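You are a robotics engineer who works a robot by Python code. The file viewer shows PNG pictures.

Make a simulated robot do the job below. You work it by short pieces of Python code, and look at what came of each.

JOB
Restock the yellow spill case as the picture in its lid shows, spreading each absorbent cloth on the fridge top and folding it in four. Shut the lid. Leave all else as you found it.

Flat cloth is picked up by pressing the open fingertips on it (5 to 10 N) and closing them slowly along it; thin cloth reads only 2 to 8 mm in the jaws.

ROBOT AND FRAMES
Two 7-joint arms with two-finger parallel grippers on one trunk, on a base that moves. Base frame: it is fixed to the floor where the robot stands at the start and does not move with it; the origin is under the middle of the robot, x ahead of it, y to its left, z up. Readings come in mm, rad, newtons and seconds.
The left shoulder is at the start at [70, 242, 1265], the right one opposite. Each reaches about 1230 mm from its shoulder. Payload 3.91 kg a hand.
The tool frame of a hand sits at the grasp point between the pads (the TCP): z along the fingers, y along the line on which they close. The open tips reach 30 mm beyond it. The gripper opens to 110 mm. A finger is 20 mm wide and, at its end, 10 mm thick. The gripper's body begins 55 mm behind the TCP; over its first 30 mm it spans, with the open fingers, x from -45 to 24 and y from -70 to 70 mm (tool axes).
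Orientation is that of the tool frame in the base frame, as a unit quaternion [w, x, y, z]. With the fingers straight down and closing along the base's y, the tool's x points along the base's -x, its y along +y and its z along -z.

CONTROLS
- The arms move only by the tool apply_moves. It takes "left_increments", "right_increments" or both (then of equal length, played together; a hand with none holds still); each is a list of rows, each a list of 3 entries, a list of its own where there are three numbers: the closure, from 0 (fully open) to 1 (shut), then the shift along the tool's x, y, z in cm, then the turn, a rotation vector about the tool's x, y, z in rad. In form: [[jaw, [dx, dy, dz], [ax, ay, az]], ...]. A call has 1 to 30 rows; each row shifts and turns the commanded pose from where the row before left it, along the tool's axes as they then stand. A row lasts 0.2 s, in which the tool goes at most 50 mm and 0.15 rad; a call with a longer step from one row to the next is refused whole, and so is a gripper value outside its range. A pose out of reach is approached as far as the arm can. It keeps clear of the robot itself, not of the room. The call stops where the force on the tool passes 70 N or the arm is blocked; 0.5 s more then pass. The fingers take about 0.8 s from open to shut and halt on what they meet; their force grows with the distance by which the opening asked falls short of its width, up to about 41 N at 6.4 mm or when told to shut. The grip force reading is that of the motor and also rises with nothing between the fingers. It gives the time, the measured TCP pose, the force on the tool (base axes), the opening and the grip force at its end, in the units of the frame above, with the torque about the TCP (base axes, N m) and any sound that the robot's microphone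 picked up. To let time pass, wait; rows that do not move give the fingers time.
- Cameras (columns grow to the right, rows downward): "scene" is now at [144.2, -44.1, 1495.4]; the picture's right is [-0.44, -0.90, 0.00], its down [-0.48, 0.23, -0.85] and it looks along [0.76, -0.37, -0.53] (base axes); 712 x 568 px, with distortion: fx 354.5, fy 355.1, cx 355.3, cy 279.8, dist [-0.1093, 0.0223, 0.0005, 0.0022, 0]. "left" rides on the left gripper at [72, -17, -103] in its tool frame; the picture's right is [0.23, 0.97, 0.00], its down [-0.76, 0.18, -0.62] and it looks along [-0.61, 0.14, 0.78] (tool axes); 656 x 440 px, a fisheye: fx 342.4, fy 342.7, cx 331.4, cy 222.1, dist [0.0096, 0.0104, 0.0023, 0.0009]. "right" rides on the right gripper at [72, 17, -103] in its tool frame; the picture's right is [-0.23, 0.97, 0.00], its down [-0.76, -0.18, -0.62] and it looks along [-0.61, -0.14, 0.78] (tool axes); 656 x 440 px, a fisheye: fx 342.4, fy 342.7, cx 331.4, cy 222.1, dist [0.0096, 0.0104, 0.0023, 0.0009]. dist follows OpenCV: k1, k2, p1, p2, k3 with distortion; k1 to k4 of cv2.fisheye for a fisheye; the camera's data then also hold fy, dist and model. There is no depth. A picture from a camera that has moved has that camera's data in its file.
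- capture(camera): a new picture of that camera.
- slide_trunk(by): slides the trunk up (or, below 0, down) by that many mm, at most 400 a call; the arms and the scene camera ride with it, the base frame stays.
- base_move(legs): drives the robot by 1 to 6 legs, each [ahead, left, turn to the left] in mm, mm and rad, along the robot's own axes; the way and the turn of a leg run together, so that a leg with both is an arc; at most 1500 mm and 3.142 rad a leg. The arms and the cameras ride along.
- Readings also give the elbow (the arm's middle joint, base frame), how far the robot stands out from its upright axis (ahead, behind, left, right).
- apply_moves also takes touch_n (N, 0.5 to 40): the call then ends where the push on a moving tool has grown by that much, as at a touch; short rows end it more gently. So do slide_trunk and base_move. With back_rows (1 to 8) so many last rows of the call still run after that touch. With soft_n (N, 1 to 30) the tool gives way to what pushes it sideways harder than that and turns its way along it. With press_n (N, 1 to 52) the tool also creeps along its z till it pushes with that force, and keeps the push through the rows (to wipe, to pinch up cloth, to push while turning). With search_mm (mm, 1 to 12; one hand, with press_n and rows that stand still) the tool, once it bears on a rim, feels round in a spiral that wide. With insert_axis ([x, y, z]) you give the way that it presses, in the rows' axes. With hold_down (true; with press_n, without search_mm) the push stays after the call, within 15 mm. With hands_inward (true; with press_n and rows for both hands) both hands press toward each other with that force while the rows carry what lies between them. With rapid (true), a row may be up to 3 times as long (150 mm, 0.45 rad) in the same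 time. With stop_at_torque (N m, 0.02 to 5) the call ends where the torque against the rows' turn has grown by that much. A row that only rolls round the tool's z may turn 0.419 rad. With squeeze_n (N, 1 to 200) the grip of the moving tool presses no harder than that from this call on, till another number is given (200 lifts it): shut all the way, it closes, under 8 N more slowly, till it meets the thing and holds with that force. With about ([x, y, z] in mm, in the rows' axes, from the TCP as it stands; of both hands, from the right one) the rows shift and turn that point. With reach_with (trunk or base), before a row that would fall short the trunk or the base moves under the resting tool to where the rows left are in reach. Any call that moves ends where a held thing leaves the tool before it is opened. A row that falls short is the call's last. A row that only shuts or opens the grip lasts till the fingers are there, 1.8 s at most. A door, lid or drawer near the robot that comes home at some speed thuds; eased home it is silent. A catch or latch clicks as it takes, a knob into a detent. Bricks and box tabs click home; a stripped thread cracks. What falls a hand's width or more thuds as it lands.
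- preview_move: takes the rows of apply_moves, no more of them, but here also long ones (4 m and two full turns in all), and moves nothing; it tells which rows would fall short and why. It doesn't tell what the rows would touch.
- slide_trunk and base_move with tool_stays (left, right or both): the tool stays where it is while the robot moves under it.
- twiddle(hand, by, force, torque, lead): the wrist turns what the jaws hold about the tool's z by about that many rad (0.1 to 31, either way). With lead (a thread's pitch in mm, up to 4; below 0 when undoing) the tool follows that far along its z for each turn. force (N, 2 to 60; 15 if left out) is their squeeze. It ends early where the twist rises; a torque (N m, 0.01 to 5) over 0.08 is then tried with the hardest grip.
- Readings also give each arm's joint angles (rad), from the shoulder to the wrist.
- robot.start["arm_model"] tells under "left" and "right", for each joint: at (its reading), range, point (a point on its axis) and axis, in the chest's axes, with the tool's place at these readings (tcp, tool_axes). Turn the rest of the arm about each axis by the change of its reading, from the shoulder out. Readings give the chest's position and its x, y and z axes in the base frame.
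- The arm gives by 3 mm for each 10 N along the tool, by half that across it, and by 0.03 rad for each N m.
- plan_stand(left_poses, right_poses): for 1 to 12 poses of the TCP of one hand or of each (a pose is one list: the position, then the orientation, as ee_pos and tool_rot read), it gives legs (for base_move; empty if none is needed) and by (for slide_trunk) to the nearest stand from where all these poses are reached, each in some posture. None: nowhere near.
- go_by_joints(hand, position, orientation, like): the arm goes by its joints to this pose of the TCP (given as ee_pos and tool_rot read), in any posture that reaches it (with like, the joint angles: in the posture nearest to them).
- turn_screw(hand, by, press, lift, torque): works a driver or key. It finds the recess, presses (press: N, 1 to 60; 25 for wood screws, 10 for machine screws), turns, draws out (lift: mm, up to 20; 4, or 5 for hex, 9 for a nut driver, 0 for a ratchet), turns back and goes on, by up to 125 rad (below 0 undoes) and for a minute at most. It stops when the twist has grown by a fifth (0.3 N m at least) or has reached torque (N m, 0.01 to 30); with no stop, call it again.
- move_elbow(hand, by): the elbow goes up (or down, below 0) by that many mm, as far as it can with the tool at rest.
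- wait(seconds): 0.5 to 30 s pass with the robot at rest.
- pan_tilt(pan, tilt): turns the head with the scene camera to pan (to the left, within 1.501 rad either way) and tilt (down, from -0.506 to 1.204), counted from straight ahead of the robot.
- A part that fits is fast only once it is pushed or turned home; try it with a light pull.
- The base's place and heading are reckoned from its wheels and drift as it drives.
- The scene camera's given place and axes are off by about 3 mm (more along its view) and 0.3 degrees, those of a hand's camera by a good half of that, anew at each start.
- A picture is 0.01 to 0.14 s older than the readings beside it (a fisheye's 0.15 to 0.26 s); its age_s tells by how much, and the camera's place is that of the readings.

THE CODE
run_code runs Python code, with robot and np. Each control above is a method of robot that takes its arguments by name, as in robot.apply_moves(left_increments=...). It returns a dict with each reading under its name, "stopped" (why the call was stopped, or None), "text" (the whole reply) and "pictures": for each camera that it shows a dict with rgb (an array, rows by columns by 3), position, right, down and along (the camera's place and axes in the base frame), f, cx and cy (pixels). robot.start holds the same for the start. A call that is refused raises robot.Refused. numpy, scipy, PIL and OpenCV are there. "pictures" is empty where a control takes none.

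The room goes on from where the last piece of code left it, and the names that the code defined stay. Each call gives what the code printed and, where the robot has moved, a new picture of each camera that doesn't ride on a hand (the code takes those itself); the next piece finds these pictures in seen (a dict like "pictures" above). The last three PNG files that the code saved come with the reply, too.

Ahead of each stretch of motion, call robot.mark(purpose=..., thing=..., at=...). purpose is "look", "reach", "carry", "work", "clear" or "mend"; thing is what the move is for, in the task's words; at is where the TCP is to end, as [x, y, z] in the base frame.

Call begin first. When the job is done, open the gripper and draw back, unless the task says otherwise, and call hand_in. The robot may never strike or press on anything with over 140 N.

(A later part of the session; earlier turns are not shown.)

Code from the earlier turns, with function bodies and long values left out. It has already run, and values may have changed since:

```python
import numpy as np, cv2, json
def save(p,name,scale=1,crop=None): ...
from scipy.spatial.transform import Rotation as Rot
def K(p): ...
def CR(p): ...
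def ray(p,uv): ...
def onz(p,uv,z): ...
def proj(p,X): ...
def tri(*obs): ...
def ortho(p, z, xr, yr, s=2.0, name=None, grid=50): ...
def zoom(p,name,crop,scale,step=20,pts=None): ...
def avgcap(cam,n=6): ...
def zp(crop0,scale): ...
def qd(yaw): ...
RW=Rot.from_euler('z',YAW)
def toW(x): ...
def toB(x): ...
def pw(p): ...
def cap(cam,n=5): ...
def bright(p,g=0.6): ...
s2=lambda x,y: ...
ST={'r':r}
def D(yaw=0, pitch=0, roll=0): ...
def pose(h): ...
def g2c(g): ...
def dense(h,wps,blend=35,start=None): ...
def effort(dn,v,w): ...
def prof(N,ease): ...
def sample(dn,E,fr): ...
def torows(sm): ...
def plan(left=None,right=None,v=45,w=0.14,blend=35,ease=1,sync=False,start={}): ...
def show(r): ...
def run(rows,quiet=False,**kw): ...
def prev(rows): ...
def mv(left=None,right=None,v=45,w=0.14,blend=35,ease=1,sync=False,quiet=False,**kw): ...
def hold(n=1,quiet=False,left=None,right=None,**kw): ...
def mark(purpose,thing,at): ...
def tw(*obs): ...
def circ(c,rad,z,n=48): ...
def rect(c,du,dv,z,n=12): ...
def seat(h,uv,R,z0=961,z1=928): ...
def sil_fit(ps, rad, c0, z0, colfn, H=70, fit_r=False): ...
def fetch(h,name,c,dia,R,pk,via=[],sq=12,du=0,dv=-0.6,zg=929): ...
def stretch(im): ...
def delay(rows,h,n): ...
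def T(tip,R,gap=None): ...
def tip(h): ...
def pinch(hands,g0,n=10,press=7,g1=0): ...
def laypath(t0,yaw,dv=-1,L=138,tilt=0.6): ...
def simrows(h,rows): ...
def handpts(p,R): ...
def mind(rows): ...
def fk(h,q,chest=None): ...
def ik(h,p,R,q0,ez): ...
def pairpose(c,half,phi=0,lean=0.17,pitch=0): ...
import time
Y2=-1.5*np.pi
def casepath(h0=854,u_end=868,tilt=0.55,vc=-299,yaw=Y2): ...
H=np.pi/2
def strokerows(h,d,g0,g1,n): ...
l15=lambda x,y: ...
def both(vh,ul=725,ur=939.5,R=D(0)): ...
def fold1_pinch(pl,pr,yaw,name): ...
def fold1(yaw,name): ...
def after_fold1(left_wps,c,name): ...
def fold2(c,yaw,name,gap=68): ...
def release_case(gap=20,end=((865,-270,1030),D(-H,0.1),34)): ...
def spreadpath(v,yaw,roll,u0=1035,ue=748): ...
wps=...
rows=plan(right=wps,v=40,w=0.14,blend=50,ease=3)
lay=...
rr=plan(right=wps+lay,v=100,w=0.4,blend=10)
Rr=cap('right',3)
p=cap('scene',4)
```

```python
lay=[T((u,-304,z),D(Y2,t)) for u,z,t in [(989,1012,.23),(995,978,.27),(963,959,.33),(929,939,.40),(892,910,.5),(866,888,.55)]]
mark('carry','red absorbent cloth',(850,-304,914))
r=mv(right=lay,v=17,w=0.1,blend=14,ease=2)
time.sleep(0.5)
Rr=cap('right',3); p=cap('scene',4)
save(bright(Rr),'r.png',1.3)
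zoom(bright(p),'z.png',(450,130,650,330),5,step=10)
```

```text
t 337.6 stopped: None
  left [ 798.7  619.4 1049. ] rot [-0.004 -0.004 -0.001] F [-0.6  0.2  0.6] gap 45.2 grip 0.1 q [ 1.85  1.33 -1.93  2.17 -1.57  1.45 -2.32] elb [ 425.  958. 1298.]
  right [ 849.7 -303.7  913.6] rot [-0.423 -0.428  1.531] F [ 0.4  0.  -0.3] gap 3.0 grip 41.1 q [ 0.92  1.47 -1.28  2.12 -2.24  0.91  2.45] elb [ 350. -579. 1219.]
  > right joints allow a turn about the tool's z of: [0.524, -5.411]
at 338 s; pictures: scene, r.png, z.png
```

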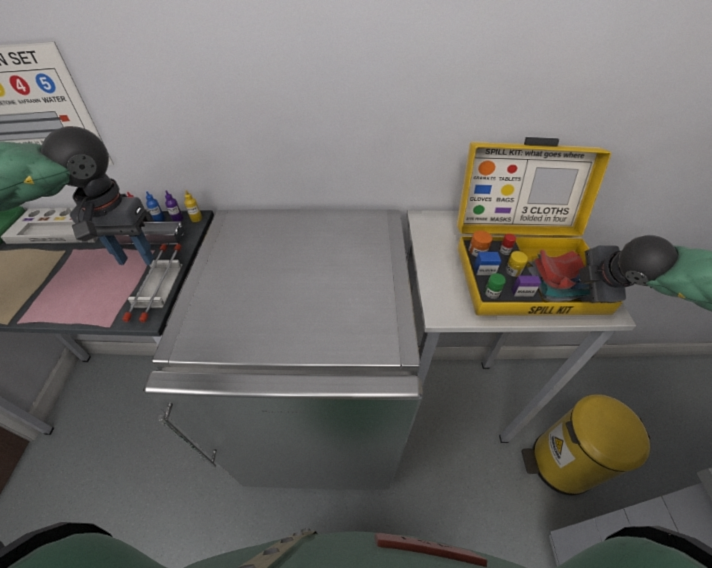

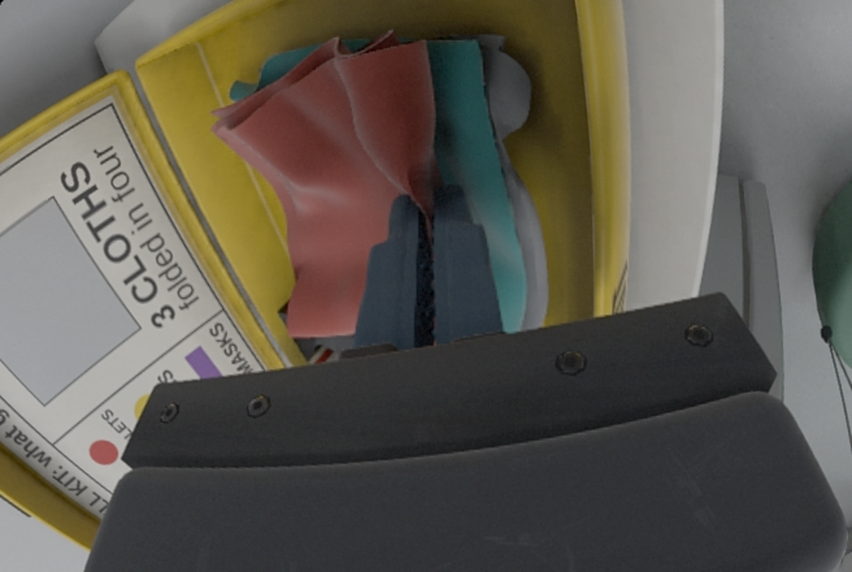

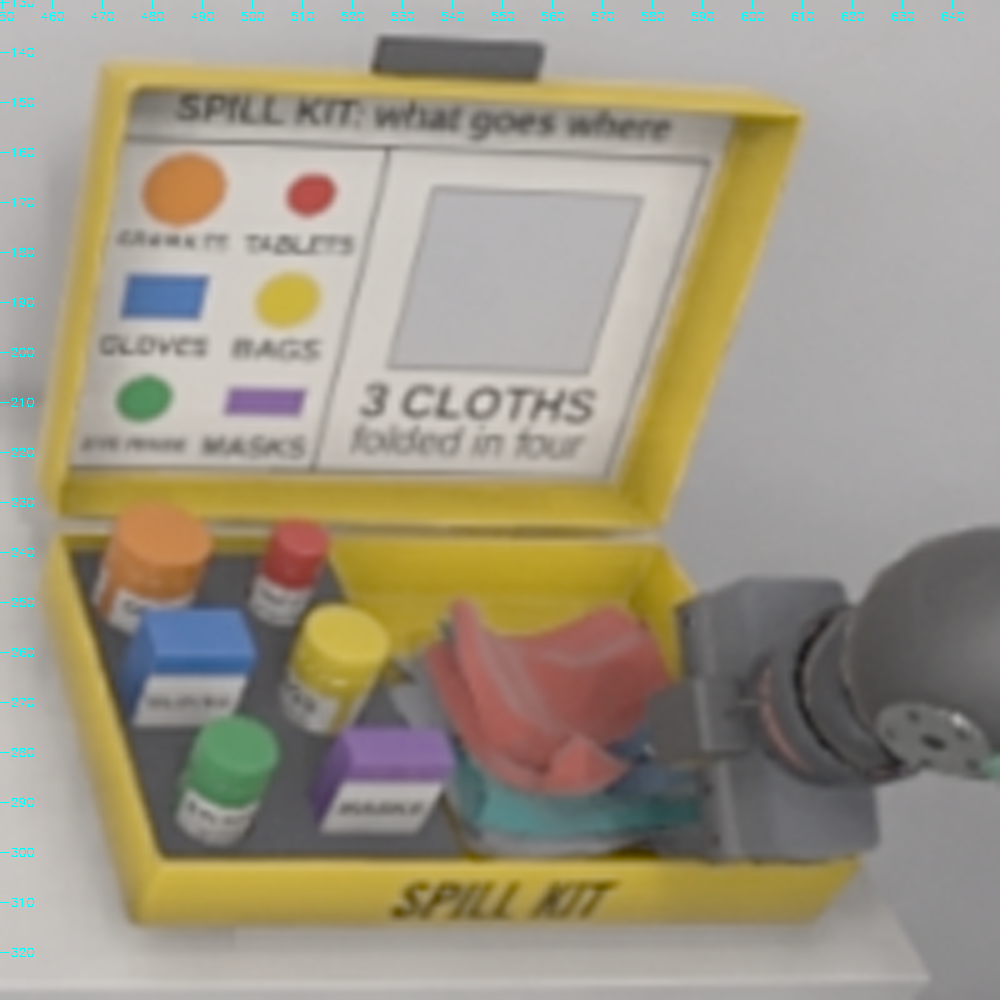

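```python
r=release_case(end=((865,-280,1040),D(Y2,0.15),30))
time.sleep(0.7)
Rr=cap('right',3); p=cap('scene',4)
save(bright(Rr),'r.png',1.5)
zoom(bright(p),'z.png',(450,130,650,330),5,step=10)
ortho(bright(Rr),880,(790,1060),(-420,-160),3,'or.png',20)
```

```text
t 340.6 stopped: None
  left [ 798.5  619.6 1049.1] rot [-0.006 -0.004 -0.001] F [-0.4  0.4  0.5] gap 45.2 grip 0.1 q [ 1.85  1.33 -1.93  2.17 -1.57  1.45 -2.32] elb [ 424.  958. 1296.]
  right [ 864.7 -280.4 1039.6] rot [-0.118 -0.124  1.561] F [ 0.3 -0.3 -0.2] gap 30.0 grip 0.0 q [ 1.18  1.35 -1.19  2.04 -1.75  1.48  2.26] elb [ 415. -565. 1219.]
  > right joints allow a turn about the tool's z of: [0.698, -5.236]
at 341 s; pictures: scene, r.png, z.png, or.png
```

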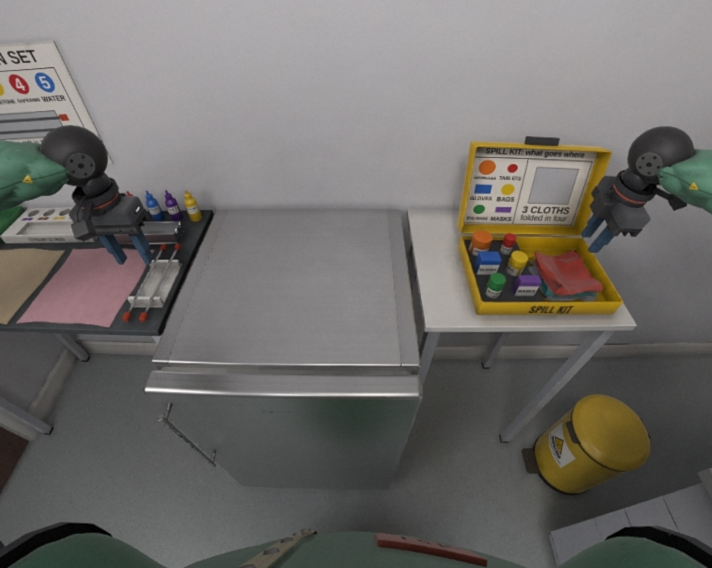

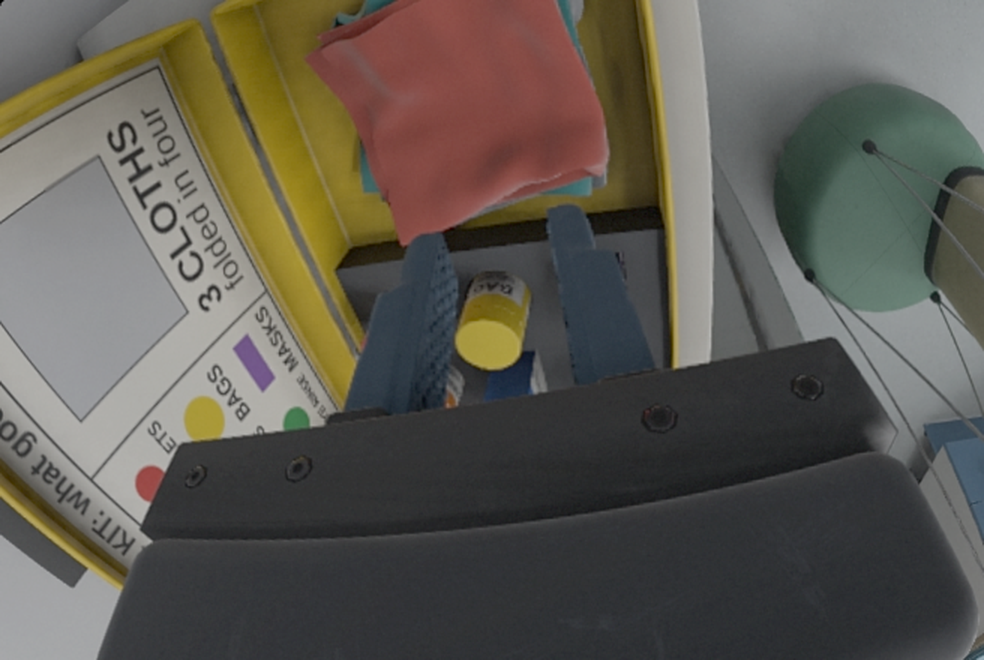

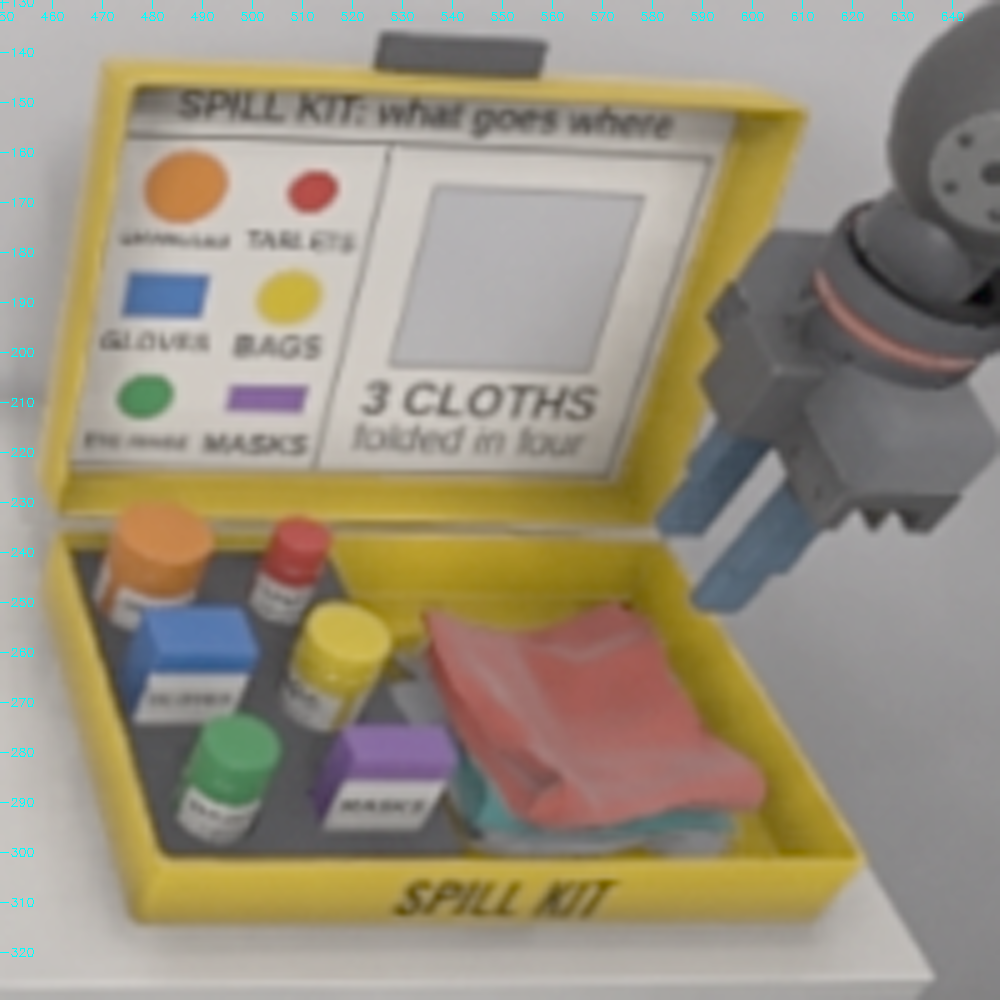

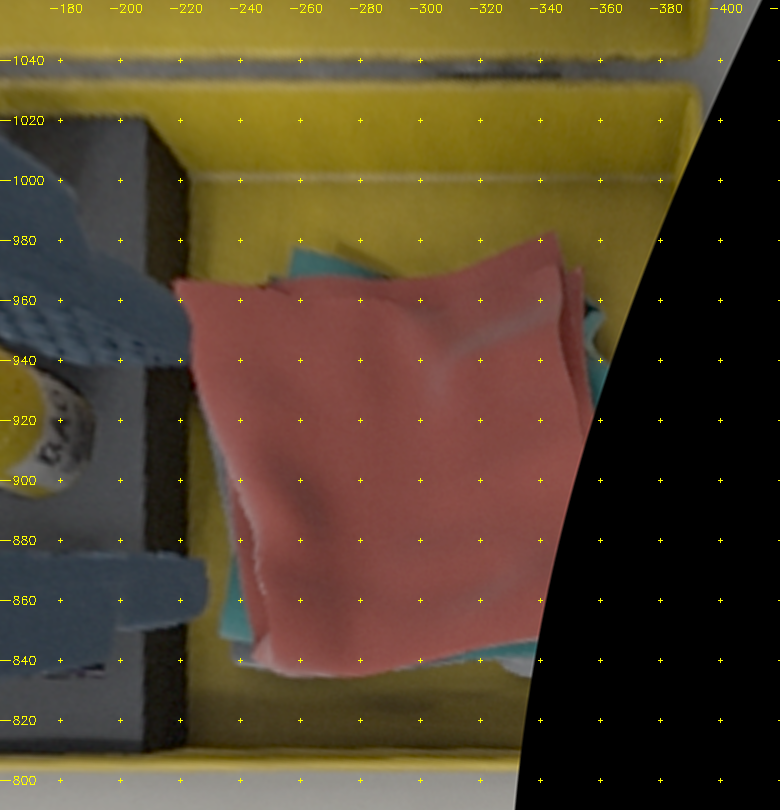

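```python
Rr=cap('right',6); p=cap('scene',8)
print('red far-left',tri((p,(534.5,251.5)),(Rr,(403/1.5,246/1.5))))
print('red far-right',tri((p,(574,250)),(Rr,(307/1.5,58/1.5))))
print('red near-left',tri((p,(553,290)),(Rr,(607/1.5,172/1.5))))
zoom(bright(Rr,0.5),'zr.png',(0,300,130,430),8,step=10)
zoom(bright(p),'z.png',(460,125,620,175),7,step=10)
zoom(bright(Rr,0.5),'zr2.png',(0,0,260,260),4,step=20)
```

```text
red far-left (array([ 951.6, -231.4,  907.2]), [0.1, 0.1])
red far-right (array([ 969.7, -344.7,  898.3]), [0.7, 0.7])
red near-left (array([ 840.3, -246.1,  889.3]), [4.4, 4.4])
at 341 s; pictures: zr.png, z.png, zr2.png
```

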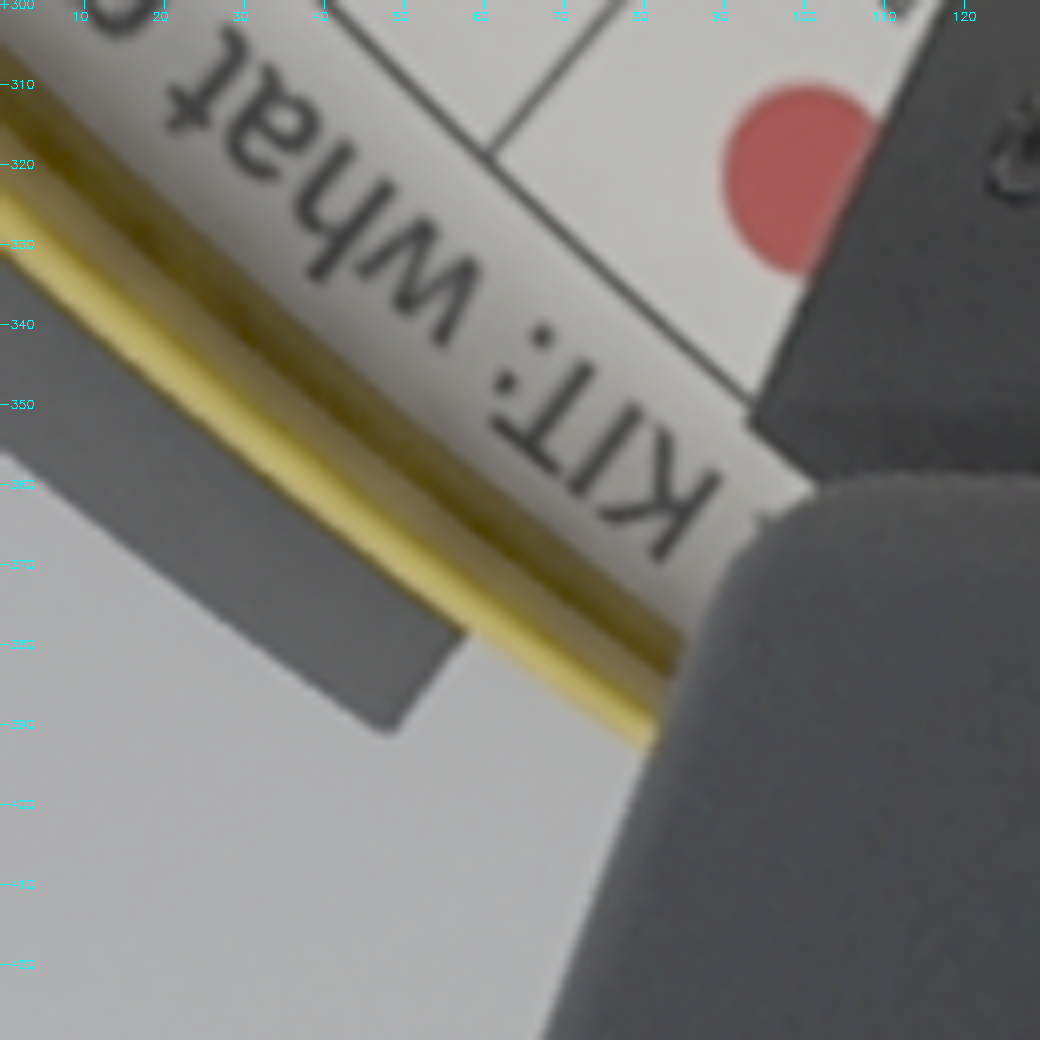

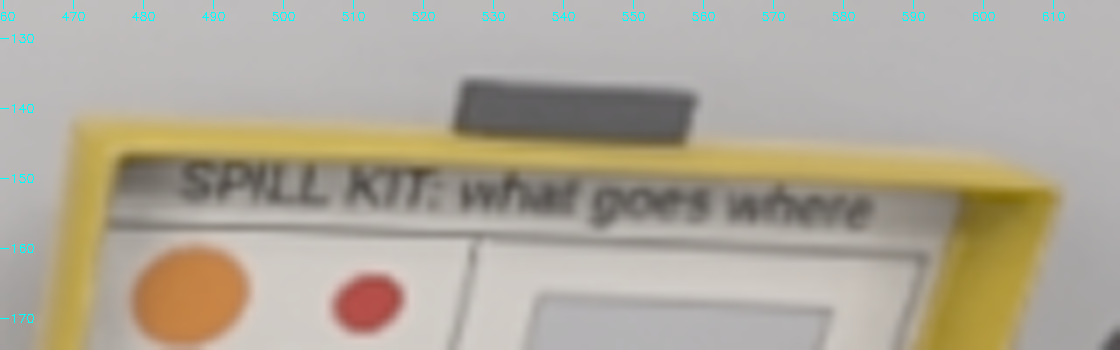

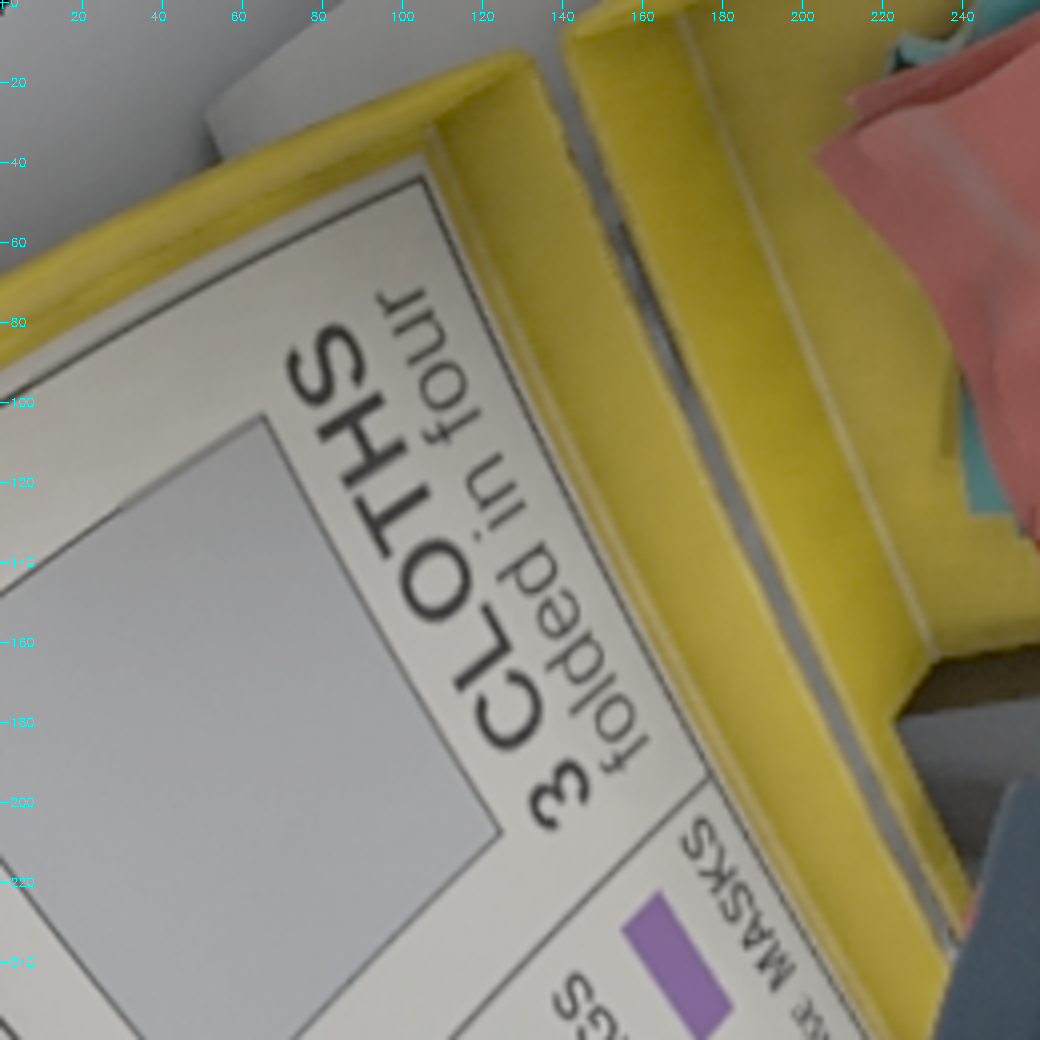

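```python
print('tab TL',tri((p,(525.4,135.9)),(Rr,(47.8,391.4))))
zoom(bright(p),'z.png',(500,150,620,250),9,step=10)
zoom(bright(Rr,0.5),'zr2.png',(0,100,260,360),4,step=20)
print(p['position'],Rr['position'])
```

```text
tab TL (array([1109.4, -189.2, 1120.4]), [1.8, 1.8])
[ 337.0744736   197.79466436 1472.3       ] [ 831.74485338 -353.13616194 1139.6       ]
at 341 s; pictures: z.png, zr2.png
```

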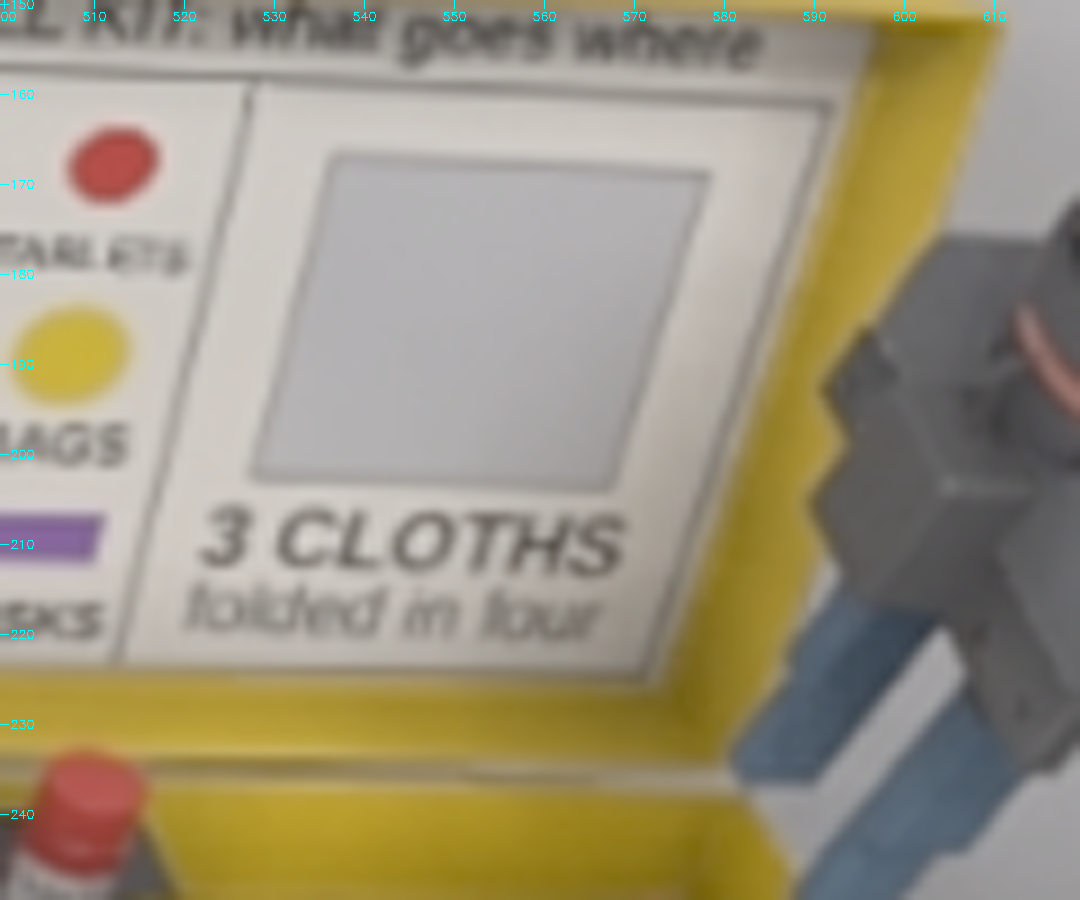

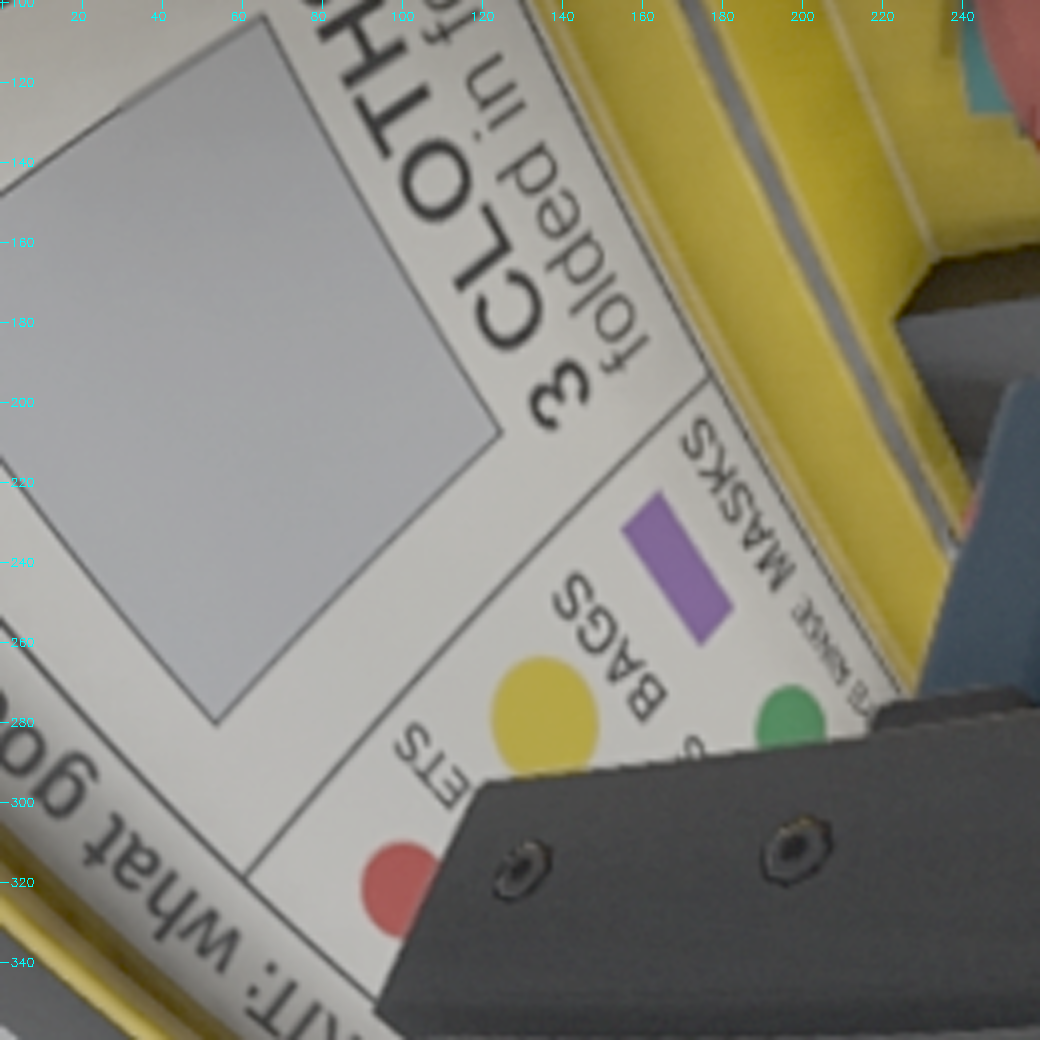

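```python
pairs={'sqTL':((536.4,166.6),(53.6,280.5)),'sqBL':((527.3,202.8),(124.8,207.5)),'sqBR':((567.4,204),(65,103)),'divTop':((527.6,158.3),(60.6,318.8)),'divBot':((512.3,223.4),(177,193.8)),'frBR':((571,224.6),(105,43.5)),'lidhingeR':((581.5,234.5),(130,14)),'boxhingeR':((583,237.3),(141,9))}
X={}
for k,(a,b) in pairs.items():
    X[k]=tri((p,a),(Rr,b)); print(k,X[k])
d=X['divTop'][0]-X['divBot'][0]; print(np.degrees(np.arctan2(d[0],d[2])),np.linalg.norm(d))
d=X['sqTL'][0]-X['sqBL'][0]; print(np.degrees(np.arctan2(d[0],d[2])))
d=X['frBR'][0]-X['divBot'][0]; print(np.degrees(np.arctan2(d[0],-d[1])))
# top rim line: intersect plane through right-cam rays with scene ray
def lineplane(cam,a,b,cam2,c):
    n=np.cross(ray(cam,a)[0],ray(cam,b)[0]); d=ray(cam2,c)[0]
    t=n@(cam['position']-cam2['position'])/(n@d); return (cam2['position']+t*d).round(1)
def online(cam,a,u=None,v=None,z=None):
    d=ray(cam,a)[0]; o=cam['position']
    i,val=[(i,x) for i,x in enumerate((u,v,z)) if x is not None][0]
    return (o+(val-o[i])/d[i]*d).round(1)
print('rim front/top outer', lineplane(Rr,(0,331.5),(81,393.5),p,(530,146.5)))
print('lid TR front corner',online(p,(610.5,152),v=-391))
print('lid TR back corner',online(p,(600,146.5),v=-391))
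print('lid TL',online(p,(470,141.8),v=-62))
print('tab TR',online(p,(559.2,137.8),z=1120.4), 'tab base L',online(p,(524,143.3),v=-189.2),'tab base R',online(p,(557.5,145.3),v=-263))
```

```text
sqTL (array([1104.7, -240.7, 1045.9]), [1.4, 1.4])
sqBL (array([1081.6, -240.6,  956.1]), [0.6, 0.6])
sqBR (array([1078.1, -347.6,  958.3]), [0.5, 0.5])
divTop (array([1109.4, -213.5, 1064.2]), [1.8, 1.8])
divBot (array([1066.3, -213.3,  901.4]), [0.1, 0.1])
frBR (array([1064.2, -376.5,  902.4]), [0.5, 0.5])
lidhingeR (array([1024.6, -388.2,  902.7]), [0.3, 0.3])
boxhingeR (array([1013.1, -387.4,  902.6]), [0.1, 0.1])
14.82841462550221 168.40869930024408
14.425902714728819
-0.7372211817356699
rim front/top outer [1089.5 -198.7 1106.3]
lid TR front corner [1077.7 -391.  1107.9]
lid TR back corner [1120.9 -391.  1099.5]
lid TL [1104.8  -62.  1105.5]
tab TR [1111.4 -273.1 1120.4] tab base L [1103.7 -189.2 1106.8] tab base R [1089.6 -263.  1112.1]
at 341 s; pictures: none, as the robot has not moved
```

```python
HG=np.array([1019.,900.])
def lidpt(a,along,normal,v=-227):
    # a: opening angle (0 shut); along from hinge, normal out of rim plane
    e=np.array([-np.cos(a),np.sin(a)]); n=np.array([np.sin(a),np.cos(a)])
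    q=HG+along*e+normal*n; return np.array([q[0],v,q[1]])
A0=np.radians(105)
print(lidpt(A0,236,30),lidpt(A0,213,0),lidpt(0,236,30))
for yaw in (Y2,-H):
    w=[((960,-240,1190),D((yaw+Y2)/2,0),30),T(lidpt(A0,260,33),D(yaw,H-A0),30)]+[T(lidpt(a,220,33),D(yaw,H-a),10) for a in np.linspace(A0,0,12)]
    rows=plan(right=w,v=60,w=0.25,blend=5); print(len(rows['right'])); prev(rows)
print(robot.start['arm_model']['right'])
```

```text
[1109.05906943 -227.         1120.19392365] [1074.12845661 -227.         1105.742201  ] [ 783. -227.  930.]
16
16 rows: right hand would fall short: row 14 (row 14: joint 5 at its end (1 is at the shoulder); short by 45.0 mm and 0.175 rad; another posture of the arm reaches the last pose; with reach_with the robot looks for a place from which the rows are in reach)
23
23 rows: right hand would fall short: row 21 (row 21: joint 5 at its end (1 is at the shoulder); short by 43.0 mm and 0.175 rad; another posture of the arm reaches the last pose; with reach_with the robot looks for a place from which the rows are in reach)
{'at': [1.85354, 1.37078, -1.6448, 2.045, -1.43518, 1.72072, -2.46057], 'range': [[-1.15192, 2.96706], [-0.40143, 2.56563], [-2.56563, 2.56563], [0.03491, 2.51327], [-2.86234, 2.86234], [-2.00713, 2.00713], [-3.00197, 3.00197]], 'point': [[58.6, -151.7, 1.8], [58.6, -238.4, 2.1], [89.5, -397.4, 11.9], [197.0, -760.9, 42.5], [341.7, -690.2, 73.4], [601.3, -478.3, 127.4], [602.3, -478.6, 72.4]], 'axis': [[0.0, -1.0, 0.0033], [0.2877, -0.0031, -0.9577], [0.1902, -0.9799, 0.0603], [-0.2175, 0.0179, 0.9759], [0.7648, 0.6243, 0.159], [-0.6302, 0.7762, -0.0162], [0.0179, -0.0064, -0.9998]], 'slides': [False, False, False, False, False, False, False], 'tcp': [604.7, -479.5, -62.6], 'tool_axes': [[-0.9998, -0.0011, -0.0179], [-0.001, 1.0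, -0.0064], [0.0179, -0.0064, -0.9998]]}
at 341 s; pictures: scene
```

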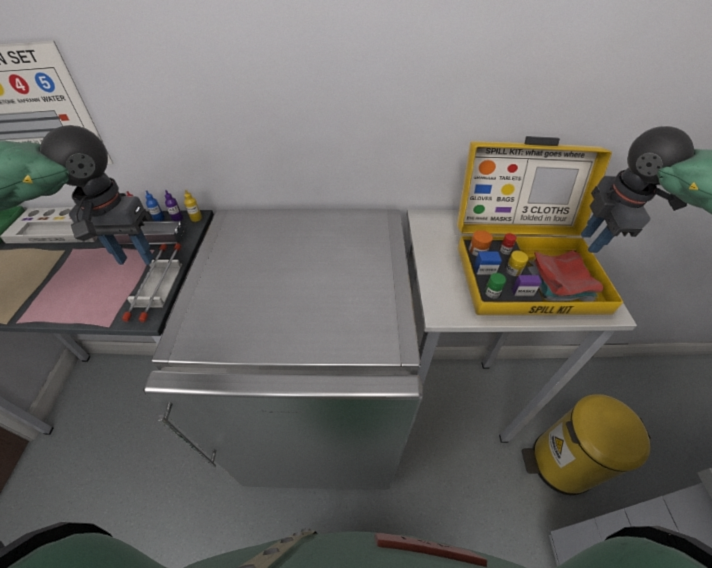

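```python
for pend in (1.15,1.25,1.35,1.45):
    w=[((960,-240,1190),D(Y2,0.05),30),T(lidpt(A0,260,33),D(Y2,0),30)]+[T(lidpt(a,220,33),D(Y2,np.interp(a,[0,0.7,H,A0],[pend,H-0.7,0.05,0])),10) for a in np.linspace(A0,0,12)]
    rows=plan(right=w,v=35,w=0.08,blend=5); print(pend); prev(rows)
# wall position from the scene picture: where the side table / fridge meet it
print(online(p,(430,210),z=850),online(p,(300,209.5),z=850))
print(online(Rr,(51,30),z=850))
```

```text
1.15
29 rows: right hand would fall short: row 27 (row 27: joint 5 at its end (1 is at the shoulder); short by 34.0 mm and 0.052 rad; another posture of the arm reaches the last pose; with reach_with the robot looks for a place from which the rows are in reach)
1.25
29 rows: right hand would fall short: row 26 (row 26: joint 5 at its end (1 is at the shoulder); short by 15.0 mm and 0.035 rad; another posture of the arm reaches the last pose; with reach_with the robot looks for a place from which the rows are in reach)
1.35
30 rows: right hand would fall short: row 26 (row 26: joint 5 at its end (1 is at the shoulder); short by 14.0 mm and 0.035 rad; another posture of the arm reaches the last pose; with reach_with the robot looks for a place from which the rows are in reach)
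1.45
31 rows: right hand would fall short: row 26 (row 26: joint 5 at its end (1 is at the shoulder); short by 15.0 mm and 0.052 rad; another posture of the arm reaches the last pose; with reach_with the robot looks for a place from which the rows are in reach)
[1190.6  -19.6  850. ] [1191.8  363.5  850. ]
[1187.8 -431.5  850. ]
at 341 s; pictures: scene
```

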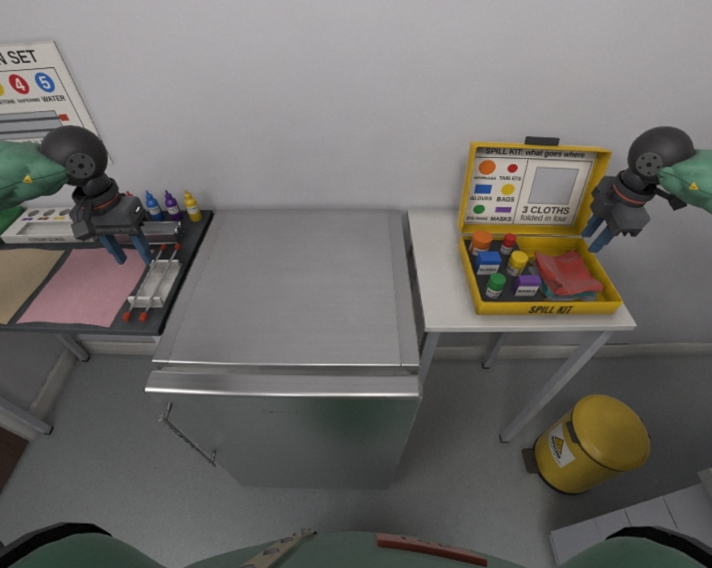

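```python
r=ST['r']
from scipy.optimize import least_squares
AM=robot.start['arm_model']['right']
CP=np.array(r['chest position']); CA=np.array(r['chest axes']).T
def fk(q):
    Rm=np.eye(3); t=np.zeros(3); pts=[]
    for i in range(7):
        a=np.array(AM['axis'][i]); a/=np.linalg.norm(a); pt=np.array(AM['point'][i])
        pts.append(Rm@pt+t)
        Ri=Rot.from_rotvec(a*(q[i]-AM['at'][i])).as_matrix()
        t=t+Rm@(pt-Ri@pt); Rm=Rm@Ri
    P=Rm@np.array(AM['tcp'])+t; Rt=Rm@np.array(AM['tool_axes']).T
    f=lambda x: toW(CP+CA@x)
    return f(P), RW.inv()*Rot.from_matrix(CA@Rt), [f(x) for x in pts]
q0=np.array(r['right_joint angles'])
P_,R_,pts=fk(q0); print(P_,pose('right')[0],(R_*pose('right')[1].inv()).magnitude()); print(np.round(pts))
def ik(P,R,q,ez):
    def res(x):
        a,b,pts=fk(x); return np.r_[(a-P)/10,(b*R.inv()).as_rotvec()*20,(pts[3][2]-ez)/100,(x-q)*0.01]
    s=least_squares(res,q); return s.x
for ez in (1220,1120,1020):
  for phi in (-0.4,0,0.4):
    q=q0.copy(); out=[]
    for a in np.linspace(A0,0,8):
        pit=np.interp(a,[0,0.7,H,A0],[1.3,H-0.7,0.05,0]); R=D(Y2,pit)*Rot.from_euler('y',phi)
        w=T(lidpt(a,220,33),R); q=ik(w[0],R,q,ez); out.append(q)
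    out=np.array(out); print(ez,phi,'dir',R.apply([0,0,1]).round(2),'start',out[0].round(2),'end',out[-1].round(2),fk(q)[2][3].round())
```

```text
[ 855.47487999 -277.06495837 1047.67679854] [ 864.68333956 -280.4445797  1039.6       ] 0.010180081385845715
[[ 265.   46. 1264.]
 [ 265.  -41. 1265.]
 [ 299. -199. 1252.]
 [ 412. -561. 1222.]
 [ 560. -489. 1224.]
 [ 825. -277. 1235.]
 [ 833. -277. 1181.]]
1220 -0.4 dir [ 0.89  0.39 -0.25] start [ 1.41  0.89 -1.21  1.25 -1.36  1.62  1.95] end [-1.08  1.47  0.45  2.25 -4.16  0.35  3.9 ] [ 251. -581. 1220.]
1220 0 dir [ 0.96  0.   -0.27] start [ 1.42  0.83 -1.2   1.33 -1.73  1.79  2.04] end [ 0.67  1.52 -1.37  2.37 -3.69  0.93  3.49] [ 313. -579. 1220.]
1220 0.4 dir [ 0.89 -0.39 -0.25] start [ 1.43  0.76 -1.27  1.38 -2.06  1.96  2.06] end [ 1.42  1.3  -2.16  2.4  -3.49  1.55  3.49] [ 438. -552. 1220.]
1120 -0.4 dir [ 0.89  0.39 -0.25] start [ 1.13  0.75 -0.67  1.25 -1.69  1.86  1.96] end [-0.72  1.25  0.22  2.25 -3.55  0.18  3.18] [ 188. -557. 1120.]
1120 0 dir [ 0.96  0.   -0.27] start [ 1.16  0.69 -0.71  1.33 -2.06  2.03  1.96] end [-0.45  1.31 -0.14  2.37 -3.57  0.8   3.18] [ 238. -562. 1120.]
1120 0.4 dir [ 0.89 -0.39 -0.25] start [ 1.18  0.65 -0.81  1.38 -2.42  2.15  1.9 ] end [ 0.44  1.31 -1.09  2.4  -3.55  1.45  3.24] [ 356. -555. 1120.]
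1020 -0.4 dir [ 0.89  0.39 -0.25] start [ 0.98  0.39 -0.01  1.25 -2.33  2.24  1.76] end [-0.59  1.03  0.24  2.25 -2.4   0.23  1.91] [ 144. -509. 1020.]
1020 0 dir [ 0.96  0.   -0.27] start [ 0.99  0.37 -0.13  1.33 -2.72  2.29  1.62] end [-0.48  1.07  0.02  2.37 -3.4   0.72  2.83] [ 180. -517. 1020.]
1020 0.4 dir [ 0.89 -0.39 -0.25] start [ 0.99  0.39 -0.32  1.38 -3.03  2.29  1.52] end [-0.07  1.13 -0.48  2.4  -3.58  1.35  3.  ] [ 283. -524. 1020.]
at 341 s; pictures: none, as the robot has not moved
```

```python
Rprev=Rr
w=[((955,-255,1140),D(Y2,0.12),28),((1050,-232,1182),D(Y2,0.06)),T((1102,-227,1141),D(Y2,0.03),26)]
rows=plan(right=w,v=42,w=0.12,blend=45,ease=2); prev(rows)
mark('reach','lid of the spill case',(1101,-227,1171))
r=run(rows)
time.sleep(0.5)
Rr=cap('right',5); p=cap('scene',4)
save(bright(Rr),'r.png',1.5)
zoom(bright(p),'z.png',(460,70,640,200),6,step=10)
```

```text
9 rows: every row is in reach
t 343.4 stopped: None
  left [ 798.8  620.6 1048.5] rot [-0.006 -0.004 -0.001] F [-0.4  0.3  1. ] gap 45.2 grip 0.1 q [ 1.86  1.34 -1.93  2.17 -1.57  1.46 -2.32] elb [ 422.  958. 1296.]
  right [1101.  -225.7 1170.6] rot [-0.026 -0.024  1.575] F [ 0.2 -0.1 -0.3] gap 27.0 grip 0.0 q [ 1.45  0.86 -1.17  1.41 -1.73  1.83  2.08] elb [ 648. -431. 1231.]
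  > right joints allow a turn about the tool's z of: [0.873, -5.061]
at 343 s; pictures: scene, r.png, z.png
```

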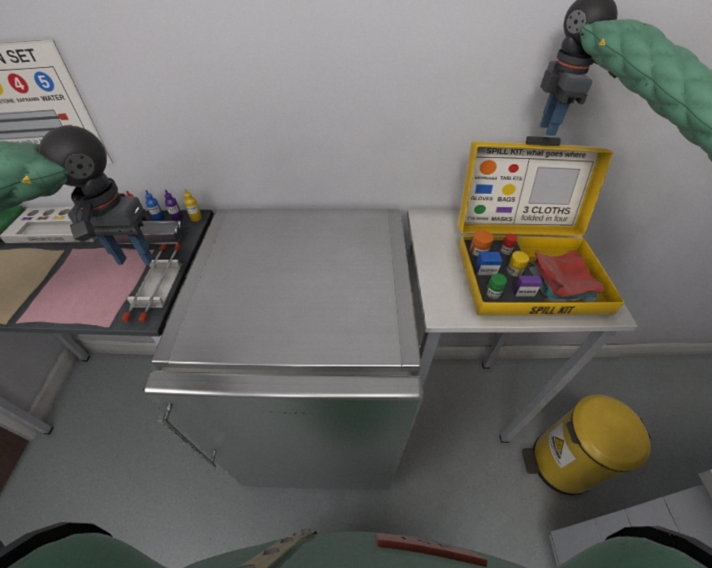

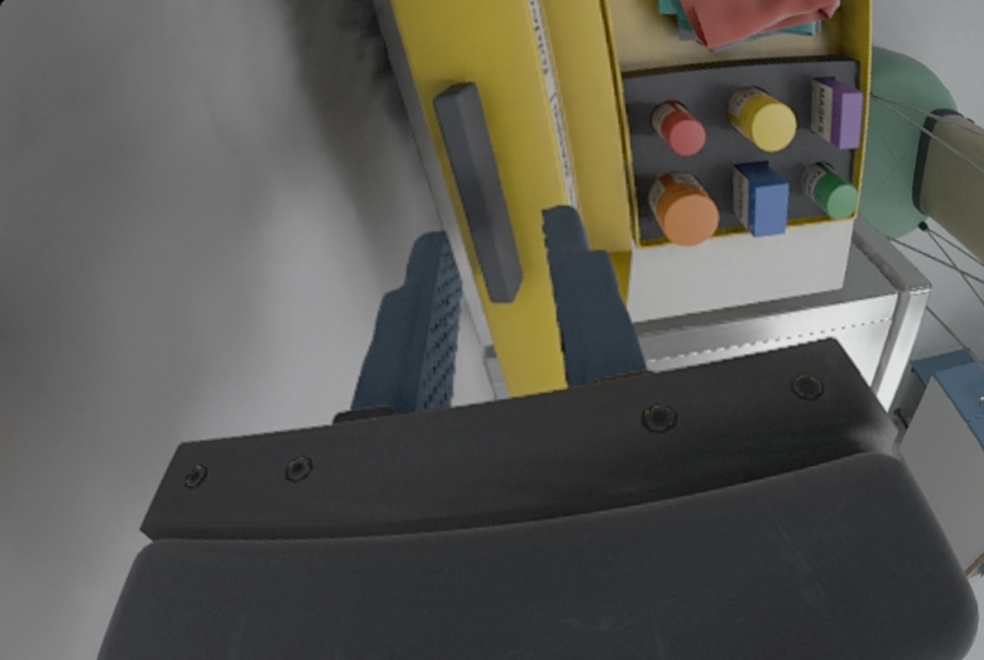

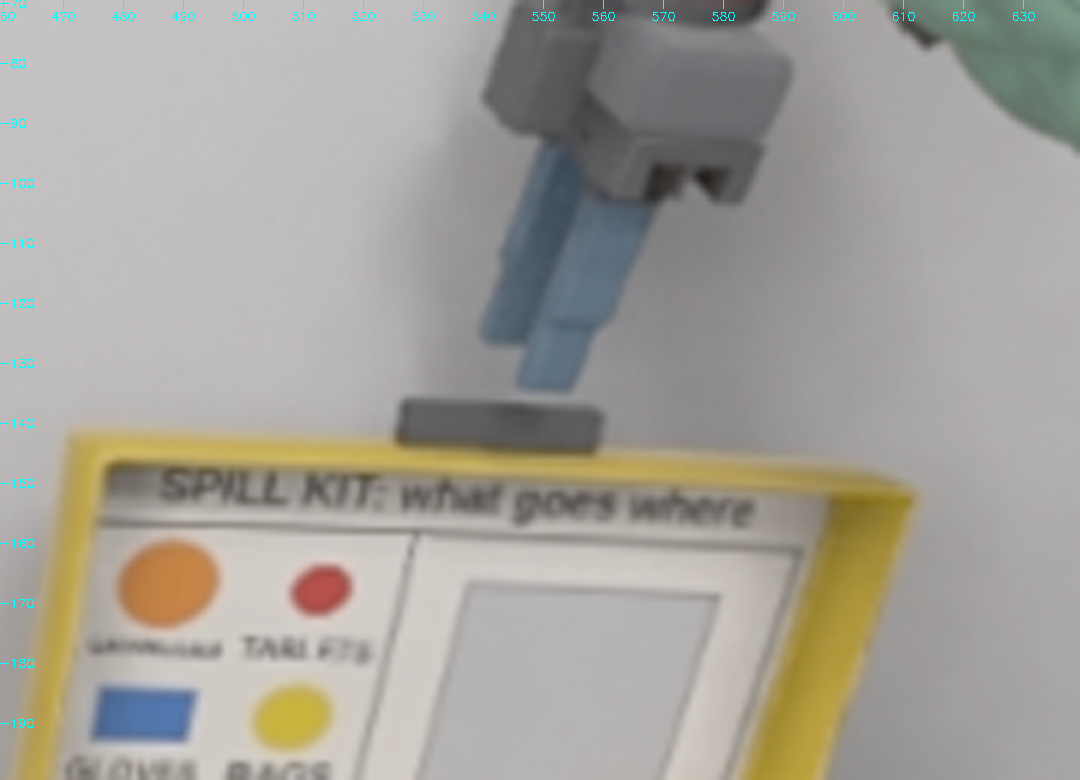

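```python
zoom(bright(Rr,0.5),'zr.png',(250,20,410,230),5,step=10)
```

```text
at 343 s; pictures: zr.png
```

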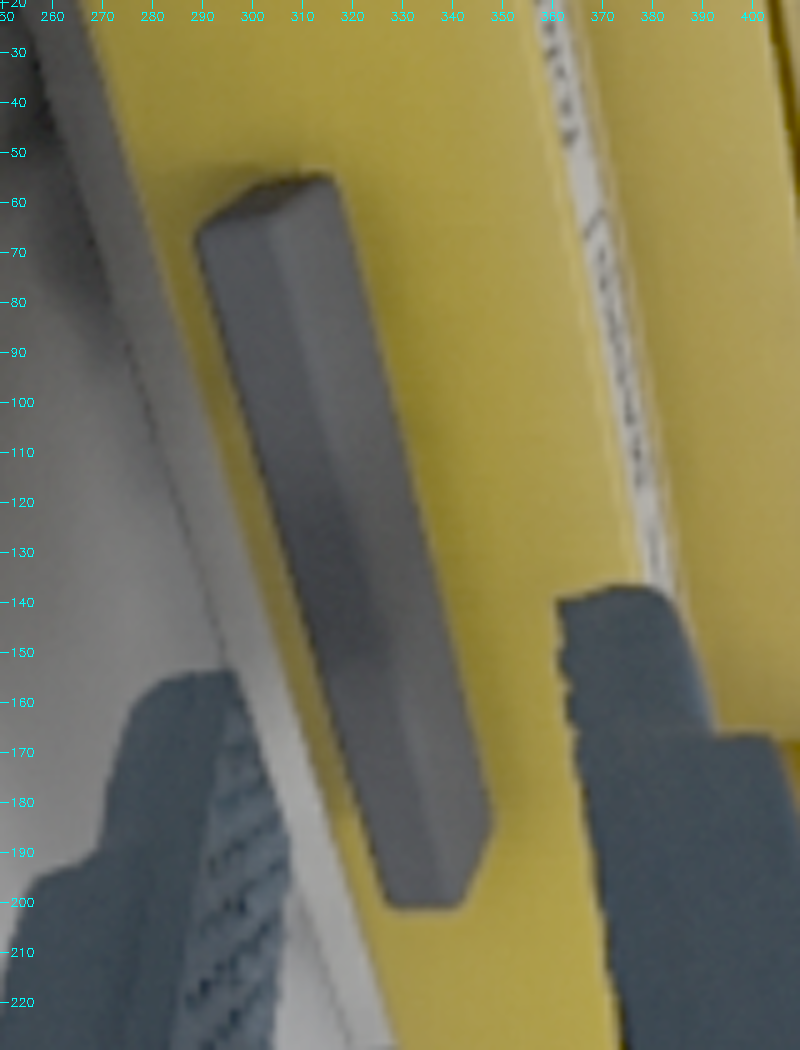

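```python
TL=tri((Rprev,(47.8,391.4)),(Rr,(341.5,201))); print('tab top front left',TL)
def lidco(X,a=A0):
    d=np.array([X[0],X[2]])-HG; return np.round([d@[-np.cos(a),np.sin(a)],d@[np.sin(a),np.cos(a)],X[1]],1)
def onlid(cam,uv,along=None,normal=None,a=A0):
    d=ray(cam,uv)[0]; o=cam['position']
    n=np.array([-np.cos(a),0,np.sin(a)]) if along is not None else np.array([np.sin(a),0,np.cos(a)])
    val=along if along is not None else normal
    t=(val-n@(o-[HG[0],0,HG[1]]))/(n@d); X=o+t*d; return X.round(1),lidco(X,a)
c=lidco(TL[0]); print(c)
print('top back left',onlid(Rr,(327,201),along=c[0]))
print('top front right',onlid(Rr,(302.5,62.5),along=c[0]))
print('top back right',onlid(Rr,(288.5,66.5),along=c[0]))
b=onlid(Rr,(348.5,184),normal=c[1]); print('base front left',b)
b2=onlid(Rr,(316,54),normal=c[1]); print('base front right',b2)
al=(b[1][0]+b2[1][0])/2
print('lid front edge',onlid(Rr,(376,130),along=al),onlid(Rr,(356,22),along=al))
print('lid back edge',onlid(Rr,(265,20),along=al),onlid(Rr,(330,229),along=al))
# rim line by two hand views
print(lidco(lineplane(Rprev,(0,331.5),(81,393.5),Rr,(376,130))))
print('red far-left',tri((Rprev,(403/1.5,246/1.5)),(Rr,(708/1.5,48/1.5))))
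```

```text
tab top front left (array([1104.9, -190.8, 1119.2]), [0.2, 0.2])
[ 234.    26.2 -190.8]
top back left (array([1113.1, -190.6, 1117. ]), array([ 234. ,   34.7, -190.6]))
top front right (array([1105.9, -269. , 1119. ]), array([ 234. ,   27.3, -269. ]))
top back right (array([1113. , -268.4, 1117.1]), array([ 234. ,   34.6, -268.4]))
base front left (array([1100.6, -190.7, 1103.4]), array([ 217.6,   26.2, -190.7]))
base front right (array([1100.8, -268.8, 1104. ]), array([ 218.2,   26.2, -268.8]))
lid front edge (array([1079.3, -224.5, 1109.4]), array([ 217.9,    4.1, -224.5])) (array([1078.7, -281. , 1109.6]), array([ 217.9,    3.4, -281. ]))
lid back edge (array([1121.6, -291.6, 1098.1]), array([ 217.9,   47.9, -291.6])) (array([1120.2, -155.1, 1098.5]), array([ 217.9,   46.4, -155.1]))
[ 216.4    4.4 -223.9]
red far-left (array([ 953.7, -230.8,  903.5]), [1.2, 1.2])
at 343 s; pictures: none, as the robot has not moved
```

```python
HG=np.array([1023.3,899.3]); A0=np.radians(104.8); VT=-230
def fork(a,rho,g,Nx=219.5,off=1.5):
    # near finger's inner face passes 'off' mm in front of the tab; its tip is Nx from the hinge
    Ny=(22.7+(233.4-Nx)*np.tan(rho) if rho<0 else 22.7)-off/np.cos(rho)
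    c=np.array([np.sin(rho),np.cos(rho)]); m=np.array([Nx,Ny])+g/2*c
    return T(lidpt(a,m[0],m[1],VT),D(Y2,H-a+rho),g)
w0=fork(A0,0.19,19,220.5,3.5); print(w0[0],w0[0]+w0[1].apply([0,0,30]))
w=[(w0[0]+[1,0,16],w0[1],19),w0,fork(A0-0.07,0.12,14,220),fork(A0-0.17,0.03,12.5)]
for x in w: print((x[0]+x[1].apply([0,0,30])).round(1),x[2], 'body far edge u',(x[0]+x[1].apply([0,0,-85]))[0].round()+70)
print('wall/table line',online(Rr,(295,150),z=850),online(Rr,(320,228),z=850))
rows=plan(right=w,v=7,w=0.03,blend=3,ease=1); prev(rows)
```

```text
[1109.6523005  -230.         1136.87799037] [1107.60463192 -230.         1106.94795439]
[1108.6 -230.  1122.9] 19 body far edge u 1186.0
[1107.6 -230.  1106.9] 19 body far edge u 1185.0
[1092.3 -230.  1111. ] 14 body far edge u 1170.0
[1070.  -230.  1115.7] 12.5 body far edge u 1147.0
wall/table line [1191.  -101.9  850. ] [1190.9   41.9  850. ]
12 rows: every row is in reach
at 343 s; pictures: scene
```

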